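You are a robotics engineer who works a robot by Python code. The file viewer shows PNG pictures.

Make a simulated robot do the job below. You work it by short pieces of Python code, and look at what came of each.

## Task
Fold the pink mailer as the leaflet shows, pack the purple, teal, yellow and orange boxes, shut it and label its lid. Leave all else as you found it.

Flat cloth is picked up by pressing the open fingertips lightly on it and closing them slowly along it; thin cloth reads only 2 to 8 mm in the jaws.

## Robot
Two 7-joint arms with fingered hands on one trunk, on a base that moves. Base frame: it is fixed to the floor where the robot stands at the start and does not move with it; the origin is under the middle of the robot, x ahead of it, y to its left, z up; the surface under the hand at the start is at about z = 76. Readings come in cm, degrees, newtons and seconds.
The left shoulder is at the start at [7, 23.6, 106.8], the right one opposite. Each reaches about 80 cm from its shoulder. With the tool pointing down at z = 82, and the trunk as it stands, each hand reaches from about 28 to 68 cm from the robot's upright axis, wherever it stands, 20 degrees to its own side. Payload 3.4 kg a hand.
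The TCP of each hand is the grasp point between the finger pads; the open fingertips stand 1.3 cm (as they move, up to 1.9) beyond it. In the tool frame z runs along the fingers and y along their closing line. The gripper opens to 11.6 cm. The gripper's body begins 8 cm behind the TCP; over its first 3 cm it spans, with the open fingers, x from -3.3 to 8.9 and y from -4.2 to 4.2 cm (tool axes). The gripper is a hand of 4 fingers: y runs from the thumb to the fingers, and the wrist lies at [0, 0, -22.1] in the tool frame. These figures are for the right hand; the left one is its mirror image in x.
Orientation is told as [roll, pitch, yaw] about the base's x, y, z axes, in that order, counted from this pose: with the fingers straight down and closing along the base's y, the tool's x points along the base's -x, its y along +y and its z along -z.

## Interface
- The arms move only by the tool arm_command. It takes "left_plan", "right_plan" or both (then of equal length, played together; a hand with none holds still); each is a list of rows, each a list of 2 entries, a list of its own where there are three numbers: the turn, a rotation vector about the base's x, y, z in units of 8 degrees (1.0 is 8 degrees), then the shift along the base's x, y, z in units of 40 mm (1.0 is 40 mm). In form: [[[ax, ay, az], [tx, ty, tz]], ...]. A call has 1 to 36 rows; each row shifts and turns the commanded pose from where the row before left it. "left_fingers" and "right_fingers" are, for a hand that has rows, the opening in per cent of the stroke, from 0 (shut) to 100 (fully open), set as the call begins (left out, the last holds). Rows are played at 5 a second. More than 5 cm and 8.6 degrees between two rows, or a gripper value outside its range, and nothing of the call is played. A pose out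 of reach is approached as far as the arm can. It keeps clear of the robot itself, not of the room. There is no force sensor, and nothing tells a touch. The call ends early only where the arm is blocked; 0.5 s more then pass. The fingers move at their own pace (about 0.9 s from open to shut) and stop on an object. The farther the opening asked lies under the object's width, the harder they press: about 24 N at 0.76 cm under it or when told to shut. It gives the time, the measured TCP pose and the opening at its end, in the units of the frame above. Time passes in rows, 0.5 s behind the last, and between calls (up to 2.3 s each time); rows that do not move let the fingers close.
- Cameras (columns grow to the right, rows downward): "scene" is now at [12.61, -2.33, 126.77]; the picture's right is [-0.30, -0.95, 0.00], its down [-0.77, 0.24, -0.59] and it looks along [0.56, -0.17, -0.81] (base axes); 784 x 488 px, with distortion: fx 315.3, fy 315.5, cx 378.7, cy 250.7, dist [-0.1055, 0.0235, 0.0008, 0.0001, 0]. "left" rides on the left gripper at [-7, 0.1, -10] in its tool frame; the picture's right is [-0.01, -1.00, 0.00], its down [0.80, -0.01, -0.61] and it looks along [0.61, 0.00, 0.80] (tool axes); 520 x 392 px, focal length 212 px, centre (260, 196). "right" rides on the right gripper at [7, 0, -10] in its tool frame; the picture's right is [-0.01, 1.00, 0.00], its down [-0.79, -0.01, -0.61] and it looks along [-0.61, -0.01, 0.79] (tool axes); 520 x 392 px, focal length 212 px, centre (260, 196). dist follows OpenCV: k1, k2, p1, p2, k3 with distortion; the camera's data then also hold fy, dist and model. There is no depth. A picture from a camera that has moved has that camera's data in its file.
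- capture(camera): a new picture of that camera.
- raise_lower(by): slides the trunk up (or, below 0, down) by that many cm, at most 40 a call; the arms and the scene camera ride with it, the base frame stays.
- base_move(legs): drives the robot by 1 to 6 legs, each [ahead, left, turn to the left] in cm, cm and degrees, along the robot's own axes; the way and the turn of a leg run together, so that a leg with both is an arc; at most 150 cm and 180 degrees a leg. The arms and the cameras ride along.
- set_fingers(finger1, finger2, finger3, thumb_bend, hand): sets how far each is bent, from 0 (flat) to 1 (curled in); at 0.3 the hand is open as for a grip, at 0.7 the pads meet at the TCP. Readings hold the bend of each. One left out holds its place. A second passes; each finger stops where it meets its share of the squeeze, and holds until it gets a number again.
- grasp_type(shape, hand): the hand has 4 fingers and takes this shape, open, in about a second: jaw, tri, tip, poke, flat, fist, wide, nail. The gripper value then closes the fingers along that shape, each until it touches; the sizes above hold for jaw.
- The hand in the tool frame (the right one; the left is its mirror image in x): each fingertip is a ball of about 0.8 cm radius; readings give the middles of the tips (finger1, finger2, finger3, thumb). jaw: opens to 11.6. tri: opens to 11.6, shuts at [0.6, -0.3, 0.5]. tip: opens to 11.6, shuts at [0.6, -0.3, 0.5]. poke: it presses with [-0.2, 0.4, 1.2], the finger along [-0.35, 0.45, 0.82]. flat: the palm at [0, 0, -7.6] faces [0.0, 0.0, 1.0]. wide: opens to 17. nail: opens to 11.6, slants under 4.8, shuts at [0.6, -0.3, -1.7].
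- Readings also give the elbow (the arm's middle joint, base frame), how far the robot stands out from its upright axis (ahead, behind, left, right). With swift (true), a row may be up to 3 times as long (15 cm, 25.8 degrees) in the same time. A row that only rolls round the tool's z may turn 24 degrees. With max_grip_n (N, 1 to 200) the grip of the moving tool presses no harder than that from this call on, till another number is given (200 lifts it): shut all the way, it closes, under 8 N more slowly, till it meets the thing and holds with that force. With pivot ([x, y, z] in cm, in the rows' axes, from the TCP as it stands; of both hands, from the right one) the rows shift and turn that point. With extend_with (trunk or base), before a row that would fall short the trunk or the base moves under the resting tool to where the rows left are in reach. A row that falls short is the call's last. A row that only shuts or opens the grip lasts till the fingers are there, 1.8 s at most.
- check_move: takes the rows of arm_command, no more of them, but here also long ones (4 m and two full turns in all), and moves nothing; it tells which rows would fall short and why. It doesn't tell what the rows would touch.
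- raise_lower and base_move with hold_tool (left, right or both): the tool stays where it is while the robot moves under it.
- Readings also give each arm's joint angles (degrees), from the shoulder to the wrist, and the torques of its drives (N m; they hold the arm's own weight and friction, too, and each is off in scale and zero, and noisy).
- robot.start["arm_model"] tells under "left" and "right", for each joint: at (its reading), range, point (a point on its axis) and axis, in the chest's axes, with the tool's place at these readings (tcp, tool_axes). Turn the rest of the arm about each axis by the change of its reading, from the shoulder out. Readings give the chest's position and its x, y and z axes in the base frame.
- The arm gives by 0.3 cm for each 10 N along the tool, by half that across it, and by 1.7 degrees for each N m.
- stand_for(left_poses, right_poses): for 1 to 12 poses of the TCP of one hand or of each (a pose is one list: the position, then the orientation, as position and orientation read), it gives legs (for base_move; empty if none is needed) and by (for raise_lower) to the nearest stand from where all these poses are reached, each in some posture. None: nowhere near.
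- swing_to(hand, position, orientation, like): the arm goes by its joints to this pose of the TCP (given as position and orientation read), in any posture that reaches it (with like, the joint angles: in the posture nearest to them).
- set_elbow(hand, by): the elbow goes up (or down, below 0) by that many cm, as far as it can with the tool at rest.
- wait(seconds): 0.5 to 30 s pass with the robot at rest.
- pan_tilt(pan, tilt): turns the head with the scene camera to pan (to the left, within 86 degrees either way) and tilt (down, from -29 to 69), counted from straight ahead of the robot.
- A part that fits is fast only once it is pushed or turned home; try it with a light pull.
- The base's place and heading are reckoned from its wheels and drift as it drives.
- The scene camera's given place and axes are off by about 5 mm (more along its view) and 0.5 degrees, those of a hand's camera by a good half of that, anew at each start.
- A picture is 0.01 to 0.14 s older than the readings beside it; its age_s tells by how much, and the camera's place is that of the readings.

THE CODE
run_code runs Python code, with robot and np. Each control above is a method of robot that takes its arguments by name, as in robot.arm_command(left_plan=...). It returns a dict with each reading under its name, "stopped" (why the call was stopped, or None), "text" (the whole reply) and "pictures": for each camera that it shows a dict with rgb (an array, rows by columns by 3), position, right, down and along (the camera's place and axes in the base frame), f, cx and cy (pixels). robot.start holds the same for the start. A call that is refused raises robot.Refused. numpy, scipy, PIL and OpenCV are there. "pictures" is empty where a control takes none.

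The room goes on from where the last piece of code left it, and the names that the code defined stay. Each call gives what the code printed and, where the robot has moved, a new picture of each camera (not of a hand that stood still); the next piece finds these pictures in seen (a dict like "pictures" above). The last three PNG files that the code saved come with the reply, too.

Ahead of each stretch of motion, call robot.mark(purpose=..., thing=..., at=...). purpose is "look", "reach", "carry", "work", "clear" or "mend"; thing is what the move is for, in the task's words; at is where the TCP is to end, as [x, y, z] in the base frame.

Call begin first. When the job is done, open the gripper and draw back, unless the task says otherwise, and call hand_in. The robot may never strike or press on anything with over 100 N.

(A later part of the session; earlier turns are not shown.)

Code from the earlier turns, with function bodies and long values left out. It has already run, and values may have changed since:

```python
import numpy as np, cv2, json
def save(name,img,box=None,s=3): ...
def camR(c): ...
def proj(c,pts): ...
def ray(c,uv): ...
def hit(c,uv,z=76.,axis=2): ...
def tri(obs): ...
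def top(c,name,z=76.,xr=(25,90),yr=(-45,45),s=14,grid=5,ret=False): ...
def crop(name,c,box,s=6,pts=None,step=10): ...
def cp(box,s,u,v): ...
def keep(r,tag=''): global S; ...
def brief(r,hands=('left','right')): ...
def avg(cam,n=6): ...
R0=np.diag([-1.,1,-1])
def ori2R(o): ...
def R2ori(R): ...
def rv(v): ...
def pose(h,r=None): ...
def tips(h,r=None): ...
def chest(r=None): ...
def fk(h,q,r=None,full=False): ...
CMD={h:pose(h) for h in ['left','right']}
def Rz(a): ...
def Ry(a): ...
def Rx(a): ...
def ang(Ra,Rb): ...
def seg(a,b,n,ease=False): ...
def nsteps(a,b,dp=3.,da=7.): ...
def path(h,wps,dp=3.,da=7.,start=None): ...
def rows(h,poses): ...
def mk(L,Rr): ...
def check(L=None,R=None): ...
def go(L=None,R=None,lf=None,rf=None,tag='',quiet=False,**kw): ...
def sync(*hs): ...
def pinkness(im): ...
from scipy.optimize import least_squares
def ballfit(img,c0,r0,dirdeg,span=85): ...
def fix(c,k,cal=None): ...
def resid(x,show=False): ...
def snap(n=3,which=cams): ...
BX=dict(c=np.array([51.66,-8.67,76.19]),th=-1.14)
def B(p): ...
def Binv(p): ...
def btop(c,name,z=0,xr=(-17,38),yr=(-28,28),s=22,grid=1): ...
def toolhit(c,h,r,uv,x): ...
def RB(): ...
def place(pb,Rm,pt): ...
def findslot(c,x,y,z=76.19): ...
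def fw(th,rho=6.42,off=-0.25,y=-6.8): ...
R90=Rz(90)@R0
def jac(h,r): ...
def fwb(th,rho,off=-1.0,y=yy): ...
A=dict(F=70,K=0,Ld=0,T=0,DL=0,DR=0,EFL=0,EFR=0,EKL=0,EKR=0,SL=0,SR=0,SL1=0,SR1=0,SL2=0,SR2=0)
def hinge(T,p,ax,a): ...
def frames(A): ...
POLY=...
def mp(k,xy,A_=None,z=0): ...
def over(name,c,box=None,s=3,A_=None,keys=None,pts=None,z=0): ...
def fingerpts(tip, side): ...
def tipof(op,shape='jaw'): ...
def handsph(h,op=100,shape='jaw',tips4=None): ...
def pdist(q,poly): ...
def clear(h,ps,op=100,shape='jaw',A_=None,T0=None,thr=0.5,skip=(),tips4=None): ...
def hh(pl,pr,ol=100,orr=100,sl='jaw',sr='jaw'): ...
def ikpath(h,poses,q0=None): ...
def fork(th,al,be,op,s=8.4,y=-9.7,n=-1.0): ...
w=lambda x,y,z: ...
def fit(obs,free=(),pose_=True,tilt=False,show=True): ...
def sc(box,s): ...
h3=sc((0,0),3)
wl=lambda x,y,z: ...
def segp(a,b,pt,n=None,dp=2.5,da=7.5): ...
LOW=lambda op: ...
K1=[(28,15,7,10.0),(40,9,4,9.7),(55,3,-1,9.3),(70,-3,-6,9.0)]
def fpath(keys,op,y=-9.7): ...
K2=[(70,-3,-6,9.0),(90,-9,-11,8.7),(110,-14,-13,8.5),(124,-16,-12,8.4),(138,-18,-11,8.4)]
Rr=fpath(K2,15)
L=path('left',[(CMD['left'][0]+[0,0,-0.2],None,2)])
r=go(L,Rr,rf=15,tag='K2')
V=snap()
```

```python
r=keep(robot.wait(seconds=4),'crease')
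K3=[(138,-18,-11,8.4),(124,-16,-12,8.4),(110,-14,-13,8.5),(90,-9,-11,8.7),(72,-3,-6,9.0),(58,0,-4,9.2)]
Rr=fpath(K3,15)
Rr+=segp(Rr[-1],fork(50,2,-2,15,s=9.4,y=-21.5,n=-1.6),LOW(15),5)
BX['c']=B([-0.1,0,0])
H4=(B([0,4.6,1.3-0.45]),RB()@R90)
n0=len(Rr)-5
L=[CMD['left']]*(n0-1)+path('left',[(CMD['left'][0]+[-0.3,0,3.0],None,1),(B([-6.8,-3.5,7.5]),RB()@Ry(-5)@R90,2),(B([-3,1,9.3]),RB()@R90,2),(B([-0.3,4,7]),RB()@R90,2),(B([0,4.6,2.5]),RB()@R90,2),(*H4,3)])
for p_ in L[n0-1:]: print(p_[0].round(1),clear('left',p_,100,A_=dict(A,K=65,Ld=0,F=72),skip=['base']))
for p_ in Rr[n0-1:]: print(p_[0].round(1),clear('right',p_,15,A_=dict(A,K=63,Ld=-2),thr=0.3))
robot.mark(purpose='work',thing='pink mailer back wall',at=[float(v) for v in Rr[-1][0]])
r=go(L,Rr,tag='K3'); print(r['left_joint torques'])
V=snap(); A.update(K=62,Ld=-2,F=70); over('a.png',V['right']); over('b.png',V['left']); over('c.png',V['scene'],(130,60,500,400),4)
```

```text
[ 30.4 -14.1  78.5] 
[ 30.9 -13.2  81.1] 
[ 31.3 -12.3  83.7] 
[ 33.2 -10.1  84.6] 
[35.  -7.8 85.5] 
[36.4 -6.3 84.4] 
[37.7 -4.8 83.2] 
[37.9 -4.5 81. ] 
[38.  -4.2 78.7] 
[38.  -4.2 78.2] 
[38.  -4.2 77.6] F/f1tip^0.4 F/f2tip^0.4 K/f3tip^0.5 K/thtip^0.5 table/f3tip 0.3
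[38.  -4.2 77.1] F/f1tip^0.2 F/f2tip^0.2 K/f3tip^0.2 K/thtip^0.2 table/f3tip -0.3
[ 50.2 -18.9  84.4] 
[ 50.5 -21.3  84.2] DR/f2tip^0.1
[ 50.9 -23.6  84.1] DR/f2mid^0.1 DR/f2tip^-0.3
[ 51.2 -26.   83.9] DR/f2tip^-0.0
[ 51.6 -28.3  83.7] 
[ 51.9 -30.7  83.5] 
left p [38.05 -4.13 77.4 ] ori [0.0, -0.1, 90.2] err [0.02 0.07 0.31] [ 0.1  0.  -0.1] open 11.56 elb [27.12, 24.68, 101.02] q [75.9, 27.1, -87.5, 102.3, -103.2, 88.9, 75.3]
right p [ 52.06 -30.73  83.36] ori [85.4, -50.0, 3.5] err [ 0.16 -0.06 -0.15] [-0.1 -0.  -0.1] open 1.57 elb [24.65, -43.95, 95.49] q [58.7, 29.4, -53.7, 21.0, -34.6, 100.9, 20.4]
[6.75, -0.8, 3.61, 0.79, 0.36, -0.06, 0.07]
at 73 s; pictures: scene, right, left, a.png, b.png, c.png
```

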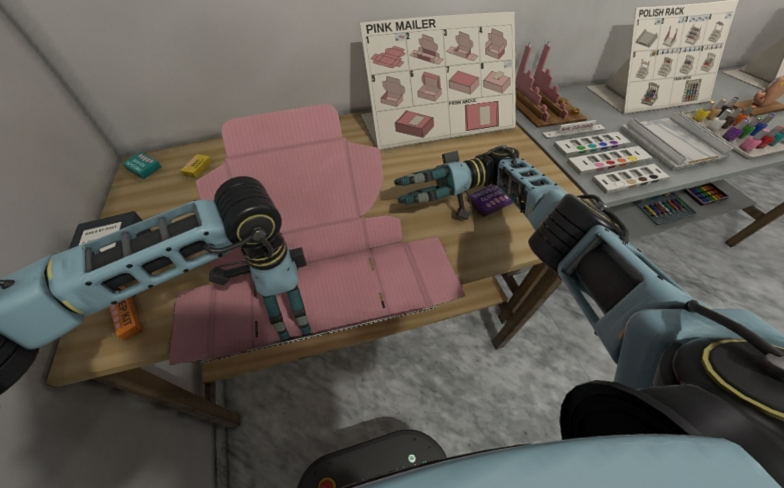

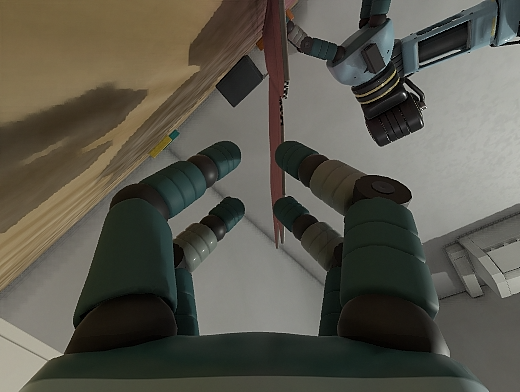

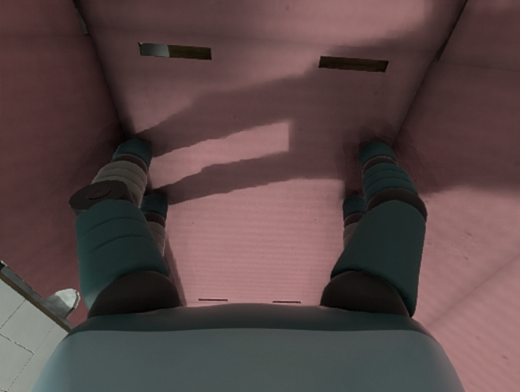

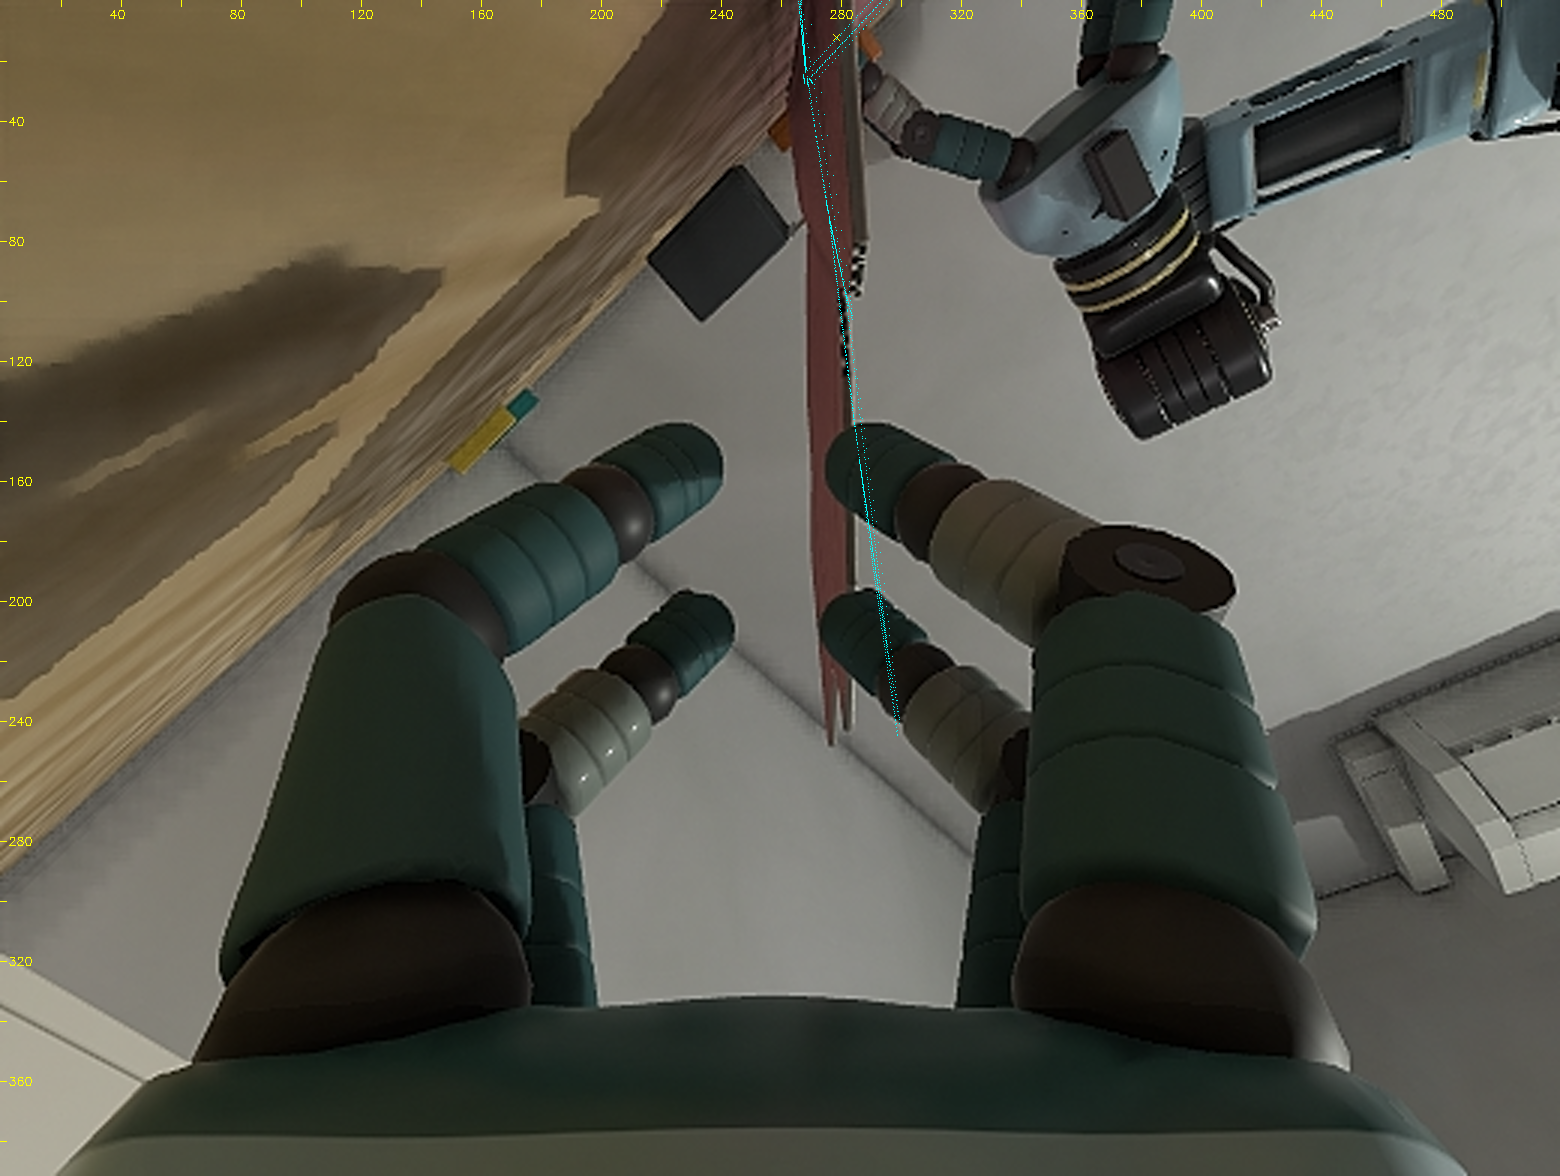

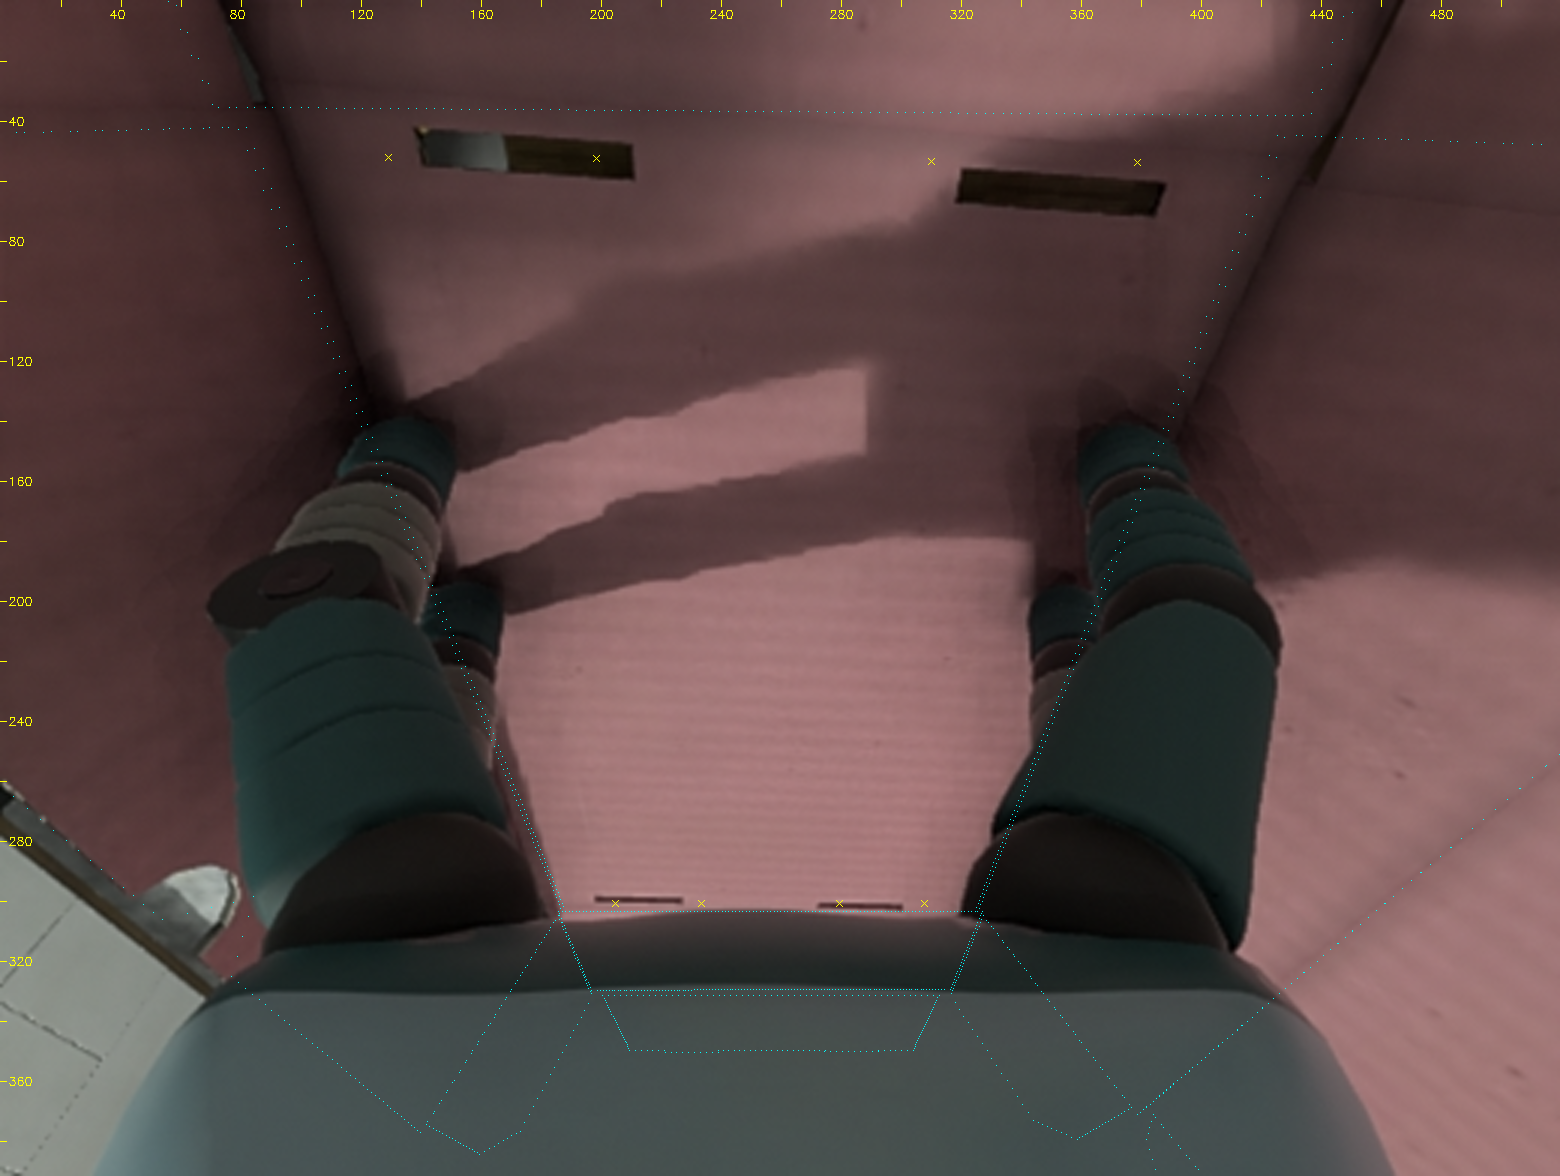

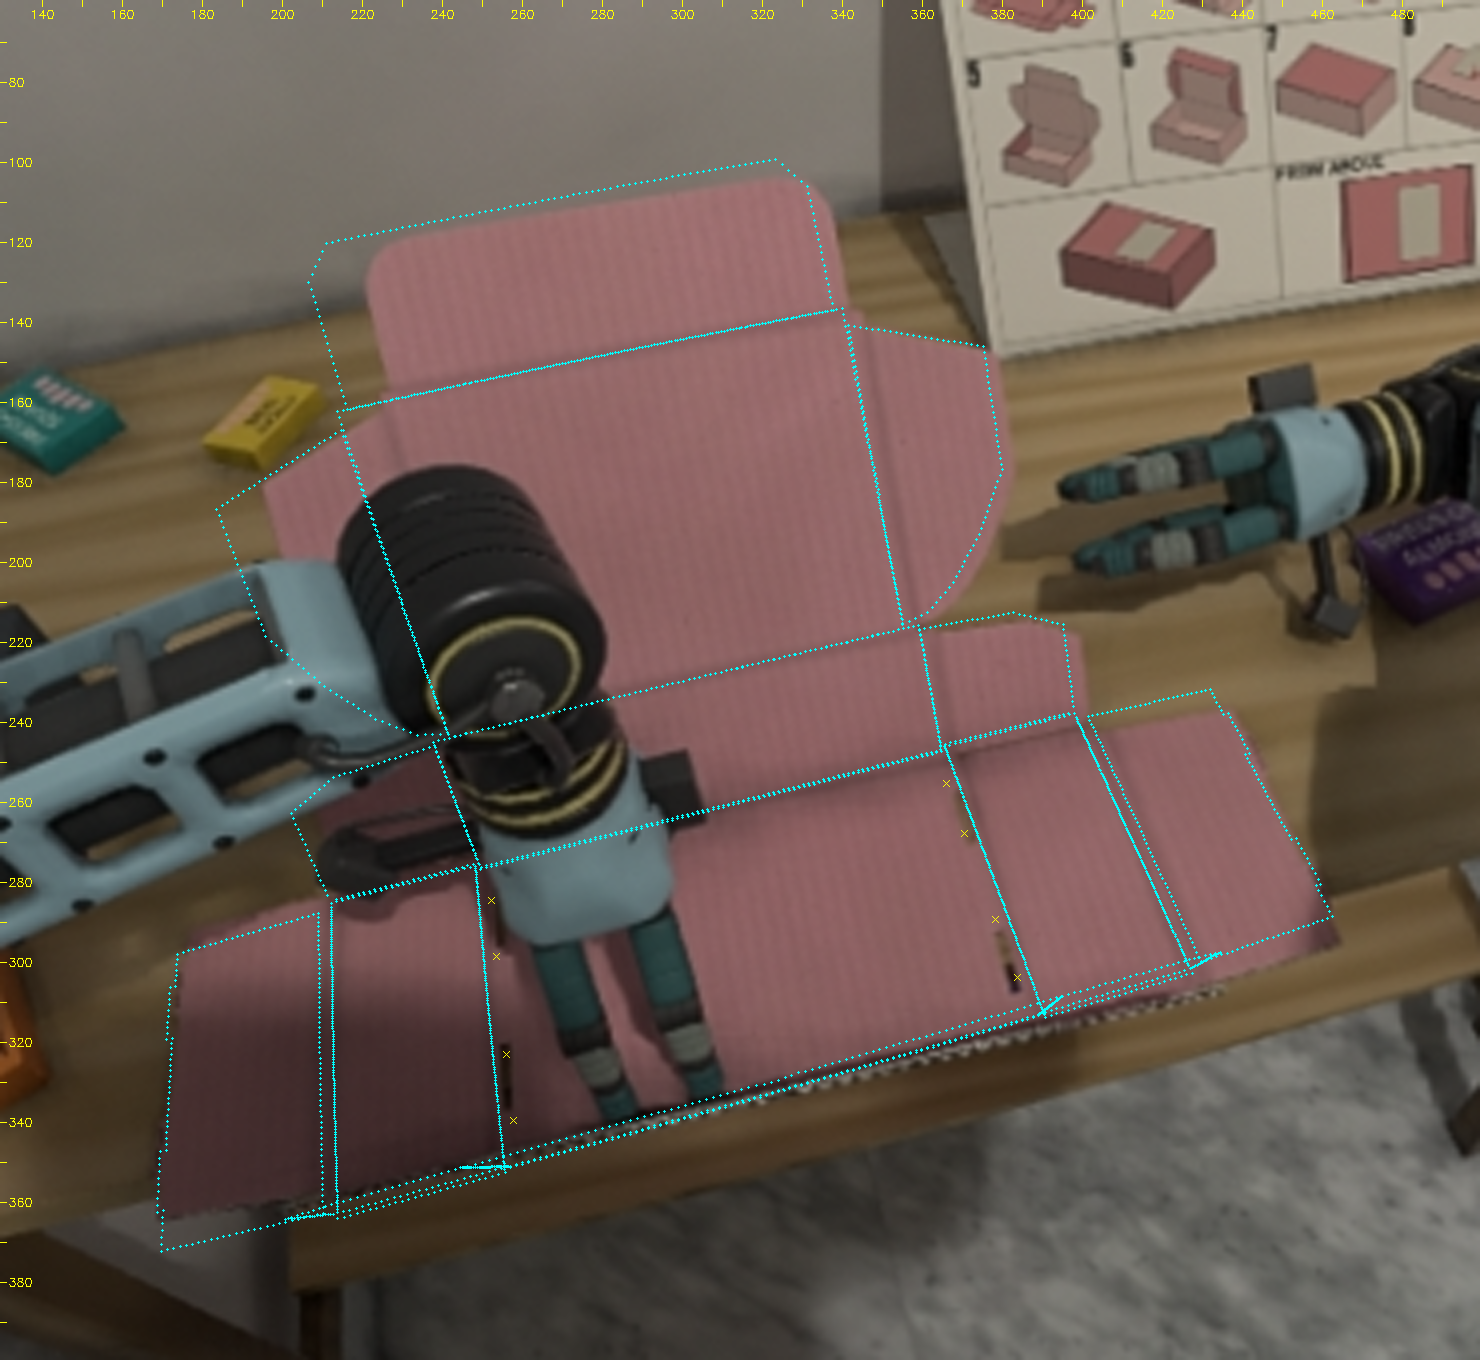

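```python
s4=sc((130,60),4); Lc,Rc,Sc=V['left'],V['right'],V['scene']
fit([(Lc,h3(420,148),'base',(-5.6,11.2)),(Lc,h3(633,163),'base',(-2.5,11.2)),(Lc,h3(960,186),'base',(2.5,11.2)),(Lc,h3(1162,200),'base',(5.6,11.2)),
(Lc,h3(597,899),'base',(-5.6,-11.2)),(Lc,h3(902,908),'base',(5.6,-11.2)),(Sc,s4(1341,944),'SR2',(-7.15,-26.1)),(Sc,s4(1222,708),'SR2',(7.15,-26.1)),(Sc,s4(158,1220),'SL2',(-7.15,26.1)),
(Sc,s4(1080,632),'EKR',(12.8,-18.7)),(Sc,s4(997,352),'DR',(26.7,-16.8)),(Sc,s4(263,485),'DL',(26.7,16.8)),(Sc,s4(862,310),'Ld',(29.45,-10.8)),(Sc,s4(1228,990),'EFR',(-12.8,-18.7)),
(Rc,h3(864,240),'EKR',(12.8,-18.7)),(Rc,h3(850,728),'DR',(26.7,-16.8)),(Lc,h3(236,885),'F',(-13.5,0))],free=('F','K','Ld'))
print('edge in blank x at y=-26..26:',[Binv([33.9+0.019*dy,-8.6+dy,76.2])[0].round(2) for dy in (-26,-11,0,11,26)])
print(Binv(tips('left')).round(2))
```

```text
pose [37.97 -8.96 -2.79] {'F': 68.8, 'K': 54.7, 'Ld': -2.4} res [0.3 0.5 0.5 0.9 0.8 0.7 0.2 2.1 0.2 0.4 0.7 0.5 0.6 3.  3.3 4.6 0.4]
edge in blank x at y=-26..26: [np.float64(-3.31), np.float64(-3.75), np.float64(-4.08), np.float64(-4.41), np.float64(-4.85)]
[[-6.78  6.39  0.59]
 [-6.62  2.57  0.73]
 [ 6.53  3.32  0.62]
 [ 6.28  7.13  0.67]]
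at 73 s; pictures: none, as the robot has not moved
```

```python
KS_=dict(F=.8,K=.8,Ld=.75,T=.72,DL=.49,DR=.49,EFL=.22,EFR=.22,EKL=.22,EKR=.22,SL=.54,SR=.54,SL1=.51,SR1=.51,SL2=.51,SR2=.51)
def edgepts(poly,st=0.5):
    poly=np.array(poly,float); o=[]
    for a,b in zip(poly,np.roll(poly,-1,0)):
        n=max(1,int(np.linalg.norm(b-a)/st)); o+=[a+(b-a)*i/n for i in range(n)]
    o=np.array(o); return np.c_[o,np.full(len(o),-0.095),np.ones(len(o))]
EP={k:edgepts(v) for k,v in POLY.items()}
def inside(q,poly):
    poly=np.array(poly,float); ins=np.zeros(len(q),bool)
    for a,b in zip(poly,np.roll(poly,-1,0)):
        if a[1]!=b[1]: ins^=((a[1]>q[:,1])!=(b[1]>q[:,1]))&(q[:,0]<(b[0]-a[0])*(q[:,1]-a[1])/(b[1]-a[1])+a[0])
    return ins
class Sim:
    def __init__(s,A0,dofs,panels,pairs=(),rest=None):
        s.A=dict(A0); s.dofs=dofs; s.panels=panels; s.pairs=pairs; s.rest={k:(rest or {}).get(k,A0[k]) for k in dofs}; s.log=[]
    def pen(s,A2,sph):
        Fr=frames(A2); inv={k:np.linalg.inv(Fr[k]) for k in set(s.panels)|{p[1] for p in s.pairs}}; out=[]
        for k in s.panels:
            ql=(sph[0]@inv[k].T)[:,:3]; out.append(np.maximum(sph[1]-pdist(ql,POLY[k]),0))
        for a,b,sg in s.pairs:
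            ql=(EP[a]@(inv[b]@Fr[a]).T)[:,:3]; z=(ql[:,2]+0.095)*sg
            out.append(np.where(inside(ql,POLY[b])&(z>-0.45),np.maximum(0.15-z,0),0))
        return out
    def step(s,w,Rr):
        sph=(np.c_[w,np.ones(len(w))],Rr); kk=np.sqrt(np.array([KS_[k] for k in s.dofs])*np.pi/180)
        def f(x):
            A2=dict(s.A); A2.update(zip(s.dofs,x)); rest=np.array([max(s.rest[k],0.6*(v-24)) for k,v in zip(s.dofs,x)])
            return np.r_[kk*(x-np.array([s.rest[k] for k in s.dofs])),np.sqrt(150)*np.concatenate(s.pen(A2,sph))]
        x0=np.array([s.A[k] for k in s.dofs],float)
        x=least_squares(f,x0,bounds=(x0-5,x0+5),diff_step=None,max_nfev=12,x_scale=1.0).x
        s.A.update(zip(s.dofs,x))
        for k,v in zip(s.dofs,x): s.rest[k]=max(s.rest[k],0.6*(v-24))
        return s.pen(s.A,sph)
    def run(s,h,keys,sub=0.35,verbose=True):
        # keys: (pose, tips(lead y, trail y))
        for (p0,t0),(p1,t1) in zip(keys[:-1],keys[1:]):
            n=max(1,int(np.ceil(max(np.linalg.norm(p1[0]-p0[0])+0.06*ang(p0[1],p1[1]),abs(t1[0]-t0[0]),abs(t1[1]-t0[1]))/sub))); mx=0
            for i,ps in enumerate(seg(p0,p1,n)):
                t=np.array(t0)+(np.array(t1)-t0)*(i+1)/n
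                P_,Rr,N=handsph(h,tips4=[(0,t[0],.5),(0,t[0],.5),(0,-t[1],.5),(0,-t[1],.5)])
                m=P_[:,2]>-13.5; w=Binv(ps[0]+P_[m]@ps[1].T); pe=s.step(w,Rr[m]); mx=max(mx,max(p.max() for p in pe))
            con=['%s/%s %.1f'%(k,N[m][p.argmax()],150*p.sum()) for k,p in zip(s.panels,pe) if p.max()>1e-3]+['%s>%s %.1f'%(a,b,150*p.sum()) for (a,b,_),p in zip(s.pairs,pe[len(s.panels):]) if p.max()>1e-3]
            if verbose: print(Binv(p1[0]).round(1),' '.join('%s=%.0f'%(k,s.A[k]) for k in s.dofs),'|',', '.join(con),'| mx %.2f'%mx)
def HB(p,tau,yaw=0,sd=-1,pt=(0,0,0)):
    # hand from side sd (-1 right hand, +1 left hand), camera toward the robot
    Rm=RB()@(Rz(-yaw)@Rx(tau)@R0 if sd<0 else Rz(yaw)@Rx(-tau)@Rz(180)@R0)
    return place([p[0],p[1]*(-sd),p[2]],Rm,pt)
C0=(0.8,0.8)
earK=[HB((14.5,-20.5,3.2),64,8),HB((13.6,-17.3,3.0),64,8),HB((11.5,-17.0,3.3),64,8),HB((9.0,-16.3,4.2),64,8),HB((7.0,-14.8,5.0),64,8),HB((5.8,-13.0,5.4),64,8),HB((5.6,-11.3,5.4),64,8),HB((5.6,-10.3,5.4),64,8)]
earF=[HB((4,-15,5.4),64,8),HB((-2,-19.5,5.0),64,4),HB((-9,-22.0,4.0),64,0),HB((-12.8,-20.0,3.4),64,0),HB((-12.6,-17.3,3.3),64,0),HB((-10.5,-17.0,3.5),64,0),HB((-8.3,-16.3,4.0),64,0),HB((-6.3,-14.8,4.5),64,0),HB((-4.9,-13.0,4.8),64,0),HB((-4.7,-11.3,4.8),64,0),HB((-4.7,-10.3,4.8),64,0),HB((-5.5,-16,4.8),64,0),HB((-7,-20,4.8),64,0)]
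import time; t0=time.time()
sim=Sim(A,['F','K','EFR','EKR','DR'],['F','K','EFR','EKR','DR','Ld','SR','base'])
sim.run('right',[(p_,C0) for p_ in earK+earF]); print(time.time()-t0)
```

```text
[ 13.6 -17.3   3. ] F=69 K=55 EFR=-0 EKR=3 DR=0 |  | mx 0.00
[ 11.5 -17.    3.3] F=69 K=60 EFR=-0 EKR=21 DR=0 | EKR/f1mid 0.8 | mx 0.01
[  9.  -16.3   4.2] F=69 K=61 EFR=0 EKR=48 DR=0 | EKR/f1tip 1.8 | mx 0.01
[  7.  -14.8   5. ] F=69 K=57 EFR=0 EKR=76 DR=0 | EKR/f1tip 1.9 | mx 0.01
[  5.8 -13.    5.4] F=69 K=54 EFR=0 EKR=94 DR=0 | EKR/f1tip 1.8 | mx 0.01
[  5.6 -11.3   5.4] F=69 K=48 EFR=0 EKR=113 DR=0 | EKR/f2tip 3.4 | mx 0.02
[  5.6 -10.3   5.4] F=69 K=45 EFR=0 EKR=124 DR=0 | EKR/f2tip 3.2 | mx 0.02
[  4.  -15.    5.4] F=69 K=53 EFR=0 EKR=70 DR=0 | EKR/thtip 0.3 | mx 0.02
[ -2.  -19.5   5. ] F=69 K=55 EFR=0 EKR=60 DR=0 |  | mx 0.00
[ -9. -22.   4.] F=69 K=55 EFR=0 EKR=60 DR=0 |  | mx 0.00
[-12.8 -20.    3.4] F=69 K=55 EFR=0 EKR=60 DR=0 |  | mx 0.00
[-12.6 -17.3   3.3] F=69 K=55 EFR=0 EKR=60 DR=0 |  | mx 0.00
[-10.5 -17.    3.5] F=73 K=55 EFR=17 EKR=60 DR=0 | EFR/f2mid 0.6 | mx 0.00
[ -8.3 -16.3   4. ] F=75 K=55 EFR=42 EKR=60 DR=0 | EFR/f2tip 1.6 | mx 0.01
[ -6.3 -14.8   4.5] F=72 K=55 EFR=72 EKR=60 DR=0 | EFR/f2tip 1.9 | mx 0.01
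[ -4.9 -13.    4.8] F=67 K=55 EFR=94 EKR=60 DR=0 | EFR/f1tip 4.3 | mx 0.03
[ -4.7 -11.3   4.8] F=59 K=55 EFR=119 EKR=60 DR=0 | EFR/f1tip 3.9 | mx 0.05
[ -4.7 -10.3   4.8] F=57 K=55 EFR=130 EKR=60 DR=0 | EFR/f1tip 3.6 | mx 0.03
[ -5.5 -16.    4.8] F=69 K=55 EFR=65 EKR=60 DR=0 |  | mx 0.02
[ -7.  -20.    4.8] F=69 K=55 EFR=64 EKR=60 DR=0 |  | mx 0.00
42.77112007141113
at 73 s; pictures: none, as the robot has not moved
```

```python
LD=4.4
def lead(p,tau,yaw=0,sd=-1): return HB(p,tau,yaw,sd,(0,LD*(-sd),0.5))
def trail(p,tau,yaw=0,sd=-1): return HB(p,tau,yaw,sd,(0,-0.8*(-sd),0.5))
T1=(LD,0.8)
sk=[lead((-8.0,-24.3,-2.4),78,10),lead((-8.0,-24.3,0.5),78,10),lead((-7.6,-23.6,3.5),76,10),lead((-5,-22,6.5),72,8),lead((-2.5,-19.5,9),68,5),lead((-1,-16,10.7),63,2),lead((-1,-12.6,11),59),
trail((-1,-12.8,5.8),54),trail((-1,-12.7,5.2),40),trail((-1,-12.6,4.6),26),trail((-1,-12.55,4.2),12),trail((-1,-12.55,4.0),0)]
keys=[(p_,T1) for p_ in sk]+[(sk[-1],(3.3,0.8)),(sk[-1],(2.4,0.8)),(sk[-1],(1.55,0.8))]
def sidepairs(n): return [(e+n,'S'+n+p,1) for e in ('EF','EK') for p in ('','1','2')]+[('S'+n,'EF'+n,-1),('S'+n,'EK'+n,-1)]
A2=dict(A,F=66,K=52,EFR=55,EKR=55)
sim=Sim(A2,['F','K','EFR','EKR','SR','SR1','SR2'],['EFR','EKR','SR','SR1','SR2'],sidepairs('R'))
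t0=time.time(); sim.run('right',keys,sub=0.3); print(time.time()-t0)
```

```text
[ -8.2 -25.7  -3.7] F=66 K=52 EFR=55 EKR=55 SR=5 SR1=3 SR2=3 | SR2/f2mid 0.2 | mx 0.00
[ -7.9 -25.1  -0.6] F=66 K=52 EFR=55 EKR=55 SR=15 SR1=7 SR2=6 | SR2/f2tip 0.6 | mx 0.00
[ -5.3 -23.8   2.5] F=66 K=52 EFR=55 EKR=55 SR=29 SR1=12 SR2=11 | SR2/f1tip 1.3 | mx 0.01
[ -2.7 -21.6   5.1] F=64 K=52 EFR=62 EKR=55 SR=42 SR1=16 SR2=14 | SR2/f1tip 1.7, EFR>SR 0.3 | mx 0.01
[ -1.1 -18.4   7. ] F=64 K=51 EFR=71 EKR=65 SR=56 SR1=23 SR2=21 | SR2/f1tip 2.4, EFR>SR 0.6, EKR>SR 0.4 | mx 0.02
[ -1.  -15.3   7.5] F=64 K=54 EFR=78 EKR=76 SR=68 SR1=31 SR2=25 | SR1/thtip 0.8, SR2/f1tip 3.1, EFR>SR 0.8, EKR>SR2 0.9 | mx 0.02
[ -1.  -12.7   6.7] F=73 K=58 EFR=91 EKR=98 SR=89 SR1=29 SR2=25 | SR/f3tip 2.9, SR2/f1tip 4.6, EFR>SR2 2.7, EKR>SR2 2.1 | mx 0.02
[ -1.  -12.4   6.1] F=76 K=60 EFR=92 EKR=118 SR=90 SR1=42 SR2=41 | SR/f3tip 3.7, SR2/f1tip 14.0, EFR>SR1 2.0, EFR>SR2 1.3, EKR>SR2 10.6 | mx 0.05
[ -1.  -12.1   5.4] F=78 K=85 EFR=95 EKR=128 SR=91 SR1=52 SR2=55 | SR/thtip 1.0, SR2/f1tip 79.2, EFR>SR1 3.2, EFR>SR2 0.4, EKR>SR2 88.3 | mx 0.32
[ -1.  -11.9   4.9] F=80 K=86 EFR=94 EKR=103 SR=91 SR1=60 SR2=68 | SR/thtip 8.0, SR2/f1tip 7.7, EFR>SR1 3.6, EKR>SR2 10.1, SR>EFR 0.3, SR>EKR 3.8 | mx 0.15
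[ -1.  -11.7   4.5] F=81 K=80 EFR=93 EKR=95 SR=91 SR1=62 SR2=77 | SR/thtip 14.0, SR2/f2tip 5.0, EFR>SR1 3.7, EKR>SR1 5.8, EKR>SR2 1.9, SR>EFR 0.4 | mx 0.06
[ -1.  -11.7   4.5] F=82 K=80 EFR=92 EKR=95 SR=91 SR1=67 SR2=84 | SR/thtip 18.2, SR2/f1tip 6.3, EFR>SR 0.4, EFR>SR1 3.7, EKR>SR1 6.2, EKR>SR2 1.3, SR>EFR 1.4 | mx 0.06
[ -1.  -11.7   4.5] F=83 K=81 EFR=90 EKR=94 SR=91 SR1=74 SR2=90 | SR/thtip 22.1, SR2/f2tip 7.8, EFR>SR 1.9, EFR>SR1 3.6, EKR>SR1 6.5, EKR>SR2 0.6, SR>EFR 0.8 | mx 0.07
[ -1.  -11.7   4.5] F=83 K=83 EFR=90 EKR=90 SR=91 SR1=83 SR2=96 | SR/thtip 23.5, SR2/f2tip 9.2, EFR>SR 2.3, EFR>SR1 3.5, EKR>SR 0.8, EKR>SR1 6.5 | mx 0.08
48.94982957839966
at 73 s; pictures: none, as the robot has not moved
```

```python
def spline(keys,start,dp=1.6,da=7.5):
    out=[];a=start
    for b in keys: out+=seg(a,b,nsteps(a,b,dp,da)); a=b
    return out
earK=[HB((14.3,-20.0,3.4),64,8),HB((13.4,-17.3,3.0),64,8),HB((11.5,-17.0,3.2),64,8),HB((9.0,-16.3,4.0),64,8),HB((7.0,-14.8,4.8),64,8),HB((5.8,-13.0,5.2),64,8),HB((5.6,-11.4,5.2),64,8)]
mid=[HB((4.5,-15,5.3),64,8),HB((1.5,-18.5,5.2),64,6),HB((-3,-20.8,4.8),64,4),HB((-8,-22.0,4.2),64,2),HB((-11.8,-21.0,3.6),64,0)]
earF=[HB((-12.8,-18.6,3.3),64,0),HB((-12.2,-17.2,3.3),64,0),HB((-10.4,-16.9,3.4),64,0),HB((-8.3,-16.3,3.8),64,0),HB((-6.3,-14.8,4.2),64,0),HB((-4.9,-13.0,4.4),64,0),HB((-4.7,-11.7,4.4),64,0)]
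outp=[HB((-5.5,-15.5,4.6),64,0),HB((-7,-20,4.8),66,3),HB((-8,-24.0,4.8),70,6)]
Rr=spline(earK[:1],CMD['right'],2.5); n1=len(Rr)
for p_ in Rr: print(clear('right',p_,5),end=';')
Rr+=spline(earK[1:],Rr[-1],3.0)+mid+earF+outp
print(len(Rr))
L=path('left',[(CMD['left'][0]+[0,0,-0.5],None,3)])
robot.mark(purpose='work',thing='pink mailer right ears',at=[float(v) for v in Rr[-1][0]])
r=go(L,Rr,rf=2,tag='earsR'); print(r['left_joint torques'],r['left_fingertips'])
V=snap(); A.update(EFR=50,EKR=50); over('a.png',V['right'],s=2); over('c.png',V['scene'],(280,170,480,340),6)
```

```text
;;;;;;;;29
Traceback (most recent call last):
  File "code53", line 16, in <module>
    r=go(L,Rr,rf=2,tag='earsR'); print(r['left_joint torques'],r['left_fingertips'])
  File "code9", line 39, in go
    r=keep(robot.arm_command(**k,**kw),tag)
           ~~~~~~~~~~~~~~~~~^^^^^^^^^^
Refused: row 17 steps farther than a row can; nothing moved
at 73 s; pictures: scene
```

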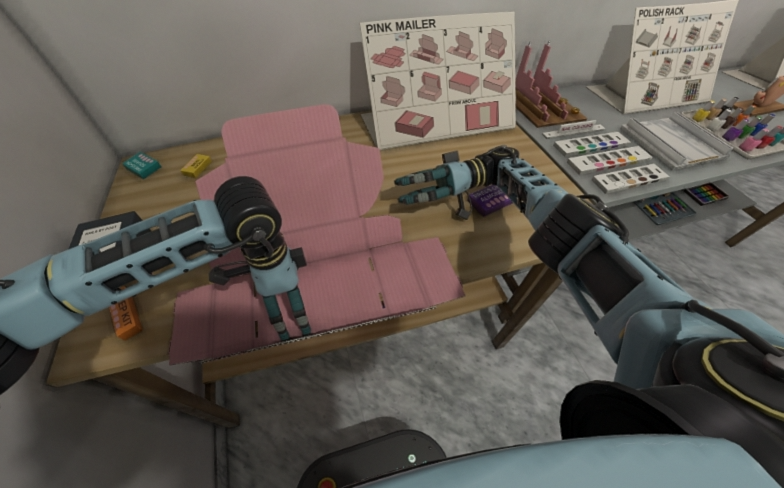

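```python
import inspect
def pp(lst,name):
    print(name)
    for p,R in lst:
        print('  ',np.round(Binv(p),2),np.round(R2ori(R),1))
for n in ['earK','mid','earF','outp']:
    try: pp(globals()[n],n)
    except Exception as e: print(n,e,globals()[n])
print(A)
V=snap()
save('s.png',V['scene']['rgb']) if False else None
print(V.keys())
```

```text
earK
   [ 14.3 -20.    3.4] [ 64.    0.  -10.8]
   [ 13.4 -17.3   3. ] [ 64.    0.  -10.8]
   [ 11.5 -17.    3.2] [ 64.    0.  -10.8]
   [  9.  -16.3   4. ] [ 64.    0.  -10.8]
   [  7.  -14.8   4.8] [ 64.    0.  -10.8]
   [  5.8 -13.    5.2] [ 64.    0.  -10.8]
   [  5.6 -11.4   5.2] [ 64.    0.  -10.8]
mid
   [  4.5 -15.    5.3] [ 64.    0.  -10.8]
   [  1.5 -18.5   5.2] [64.   0.  -8.8]
   [ -3.  -20.8   4.8] [64.   0.  -6.8]
   [ -8.  -22.    4.2] [64.   0.  -4.8]
   [-11.8 -21.    3.6] [64.   0.  -2.8]
earF
   [-12.8 -18.6   3.3] [64.   0.  -2.8]
   [-12.2 -17.2   3.3] [64.   0.  -2.8]
   [-10.4 -16.9   3.4] [64.   0.  -2.8]
   [ -8.3 -16.3   3.8] [64.   0.  -2.8]
   [ -6.3 -14.8   4.2] [64.   0.  -2.8]
   [ -4.9 -13.    4.4] [64.   0.  -2.8]
   [ -4.7 -11.7   4.4] [64.   0.  -2.8]
outp
   [ -5.5 -15.5   4.6] [64.   0.  -2.8]
   [ -7.  -20.    4.8] [66.   0.  -5.8]
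   [ -8.  -24.    4.8] [70.   0.  -8.8]
{'F': np.float64(68.75489769040506), 'K': np.float64(54.68592127178286), 'Ld': np.float64(-2.360952469946049), 'T': 0, 'DL': 0, 'DR': 0, 'EFL': 0, 'EFR': 0, 'EKL': 0, 'EKR': 0, 'SL': 0, 'SR': 0, 'SL1': 0, 'SR1': 0, 'SL2': 0, 'SR2': 0}
dict_keys(['scene', 'left', 'right'])
at 73 s; pictures: none, as the robot has not moved
```

```python
a=spline(earK[:1],CMD['right'],3.0); b=spline(earK[1:],earK[0],3.0); c=spline(mid,earK[-1],4.95); d=spline(earF,mid[-1],3.0); e=spline(outp,earF[-1],4.9)
print([len(x) for x in (a,b,c,d,e)])
Rr=a+b+c+d+e
prev=CMD['right']
print([ (round(np.linalg.norm(q[0]-p[0]),1),round(ang(p[1],q[1]),1)) for p,q in zip([prev]+Rr[:-1],Rr)])
print(check(None,Rr))
over('s.png',V['scene'],(250,150,620,420),3)
over('r.png',V['right'],None,2)
over('l.png',V['left'],None,2)
```

```text
[8, 6, 7, 7, 3]
[(np.float64(0.5), np.float64(7.3)), (np.float64(0.5), np.float64(7.3)), (np.float64(0.5), np.float64(7.3)), (np.float64(0.5), np.float64(7.3)), (np.float64(0.5), np.float64(7.3)), (np.float64(0.5), np.float64(7.3)), (np.float64(0.5), np.float64(7.3)), (np.float64(0.5), np.float64(7.3)), (np.float64(2.9), np.float64(0.0)), (np.float64(1.9), np.float64(0.0)), (np.float64(2.7), np.float64(0.0)), (np.float64(2.6), np.float64(0.0)), (np.float64(2.2), np.float64(0.0)), (np.float64(1.6), np.float64(0.0)), (np.float64(3.8), np.float64(0.0)), (np.float64(4.6), np.float64(2.0)), (np.float64(2.5), np.float64(1.0)), (np.float64(2.5), np.float64(1.0)), (np.float64(2.6), np.float64(1.0)), (np.float64(2.6), np.float64(1.0)), (np.float64(4.0), np.float64(2.0)), (np.float64(2.6), np.float64(0.0)), (np.float64(1.5), np.float64(0.0)), (np.float64(1.8), np.float64(0.0)), (np.float64(2.2), np.float64(0.0)), (np.float64(2.5), np.float64(0.0)),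 (np.float64(2.3), np.float64(0.0)), (np.float64(1.3), np.float64(0.0)), (np.float64(3.9), np.float64(0.0)), (np.float64(4.7), np.float64(3.6)), (np.float64(4.1), np.float64(5.0))]
every row is in reach
right fingertips at the last pose, as now bent (base frame): [[27.2, -31.2, 82.5], [30.9, -31.8, 82.5], [30.7, -33.0, 79.3], [27.0, -32.4, 79.3]]
None
at 73 s; pictures: scene, s.png, r.png, l.png
```

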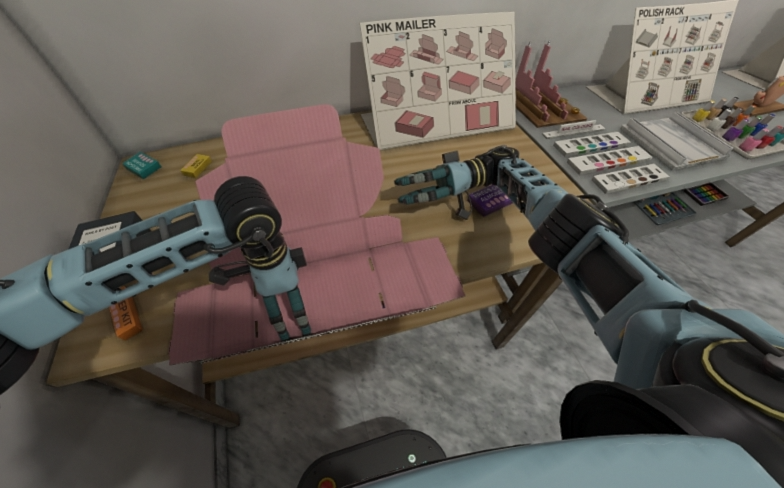

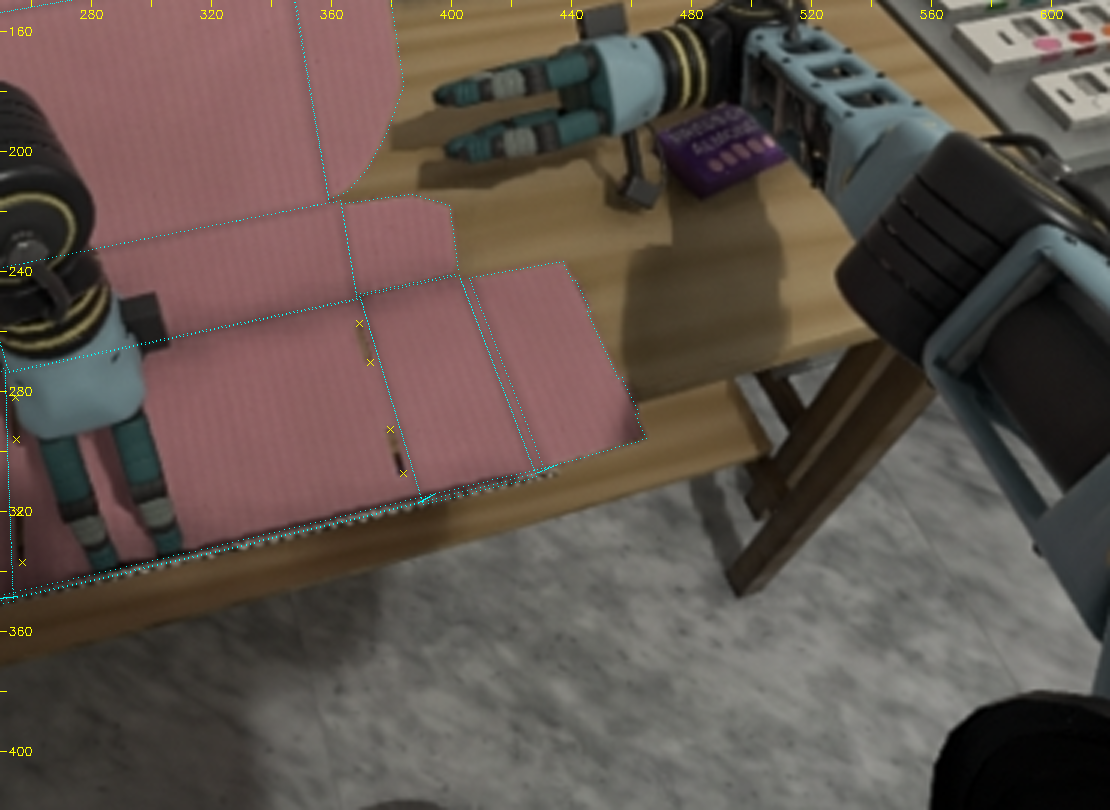

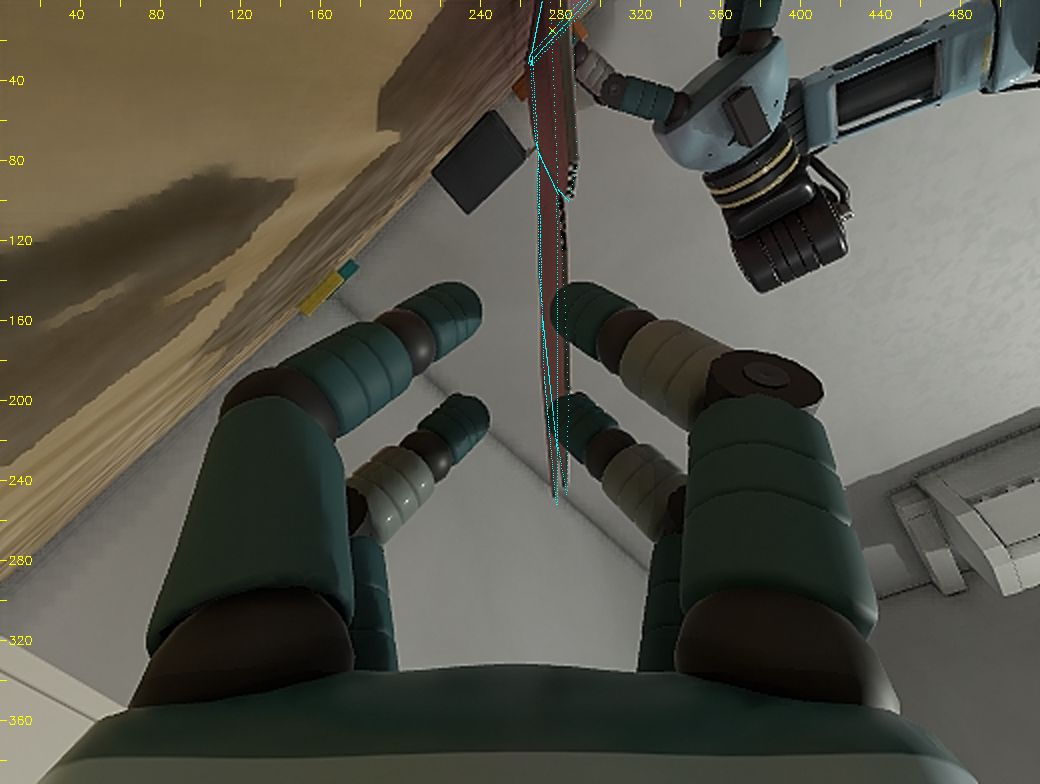

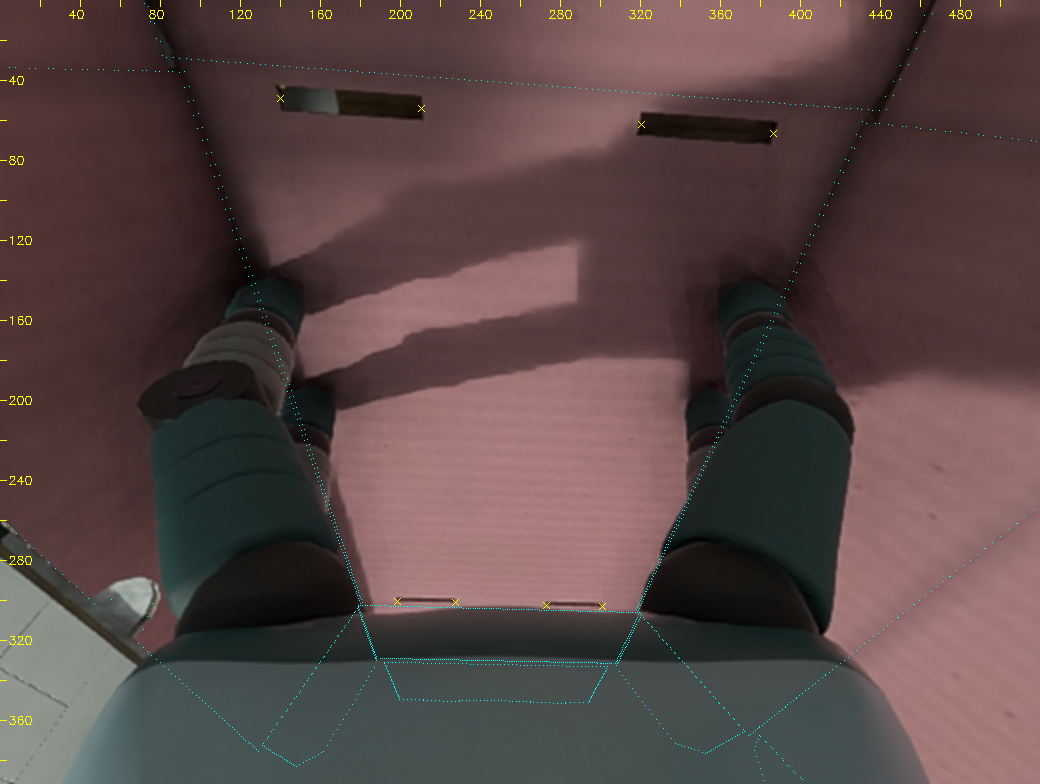

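```python
robot.mark(purpose='work',thing='right ears of the pink mailer',at=list(map(float,Rr[-1][0])))
L=path('left',[(CMD['left'][0]+[0,0,-0.5],None,3)])
r=go(L,Rr,rf=2,tag='earsR')
A['EFR']=50;A['EKR']=50
V=snap()
over('s.png',V['scene'],(250,150,520,380),4)
over('r.png',V['right'],None,2)
over('l.png',V['left'],None,2)
```

```text
left p [38.13 -3.92 77.36] ori [-0.1, -0.2, 89.9] err [0.1  0.28 0.77] [ 0.2 -0.1 -0.4] open 11.55 elb [27.46, 24.56, 100.88] q [76.0, 27.1, -87.4, 101.7, -103.1, 89.0, 74.4]
right p [ 28.79 -32.49  81.21] ori [69.8, -0.1, -8.8] err [-0.02  0.06  0.17] [-0.2 -0.1 -0. ] open 0.18 elb [2.95, -60.06, 107.86] q [32.3, 97.0, -71.4, 115.5, -10.1, 52.0, 57.4]
at 79 s; pictures: scene, right, s.png, r.png, l.png
```

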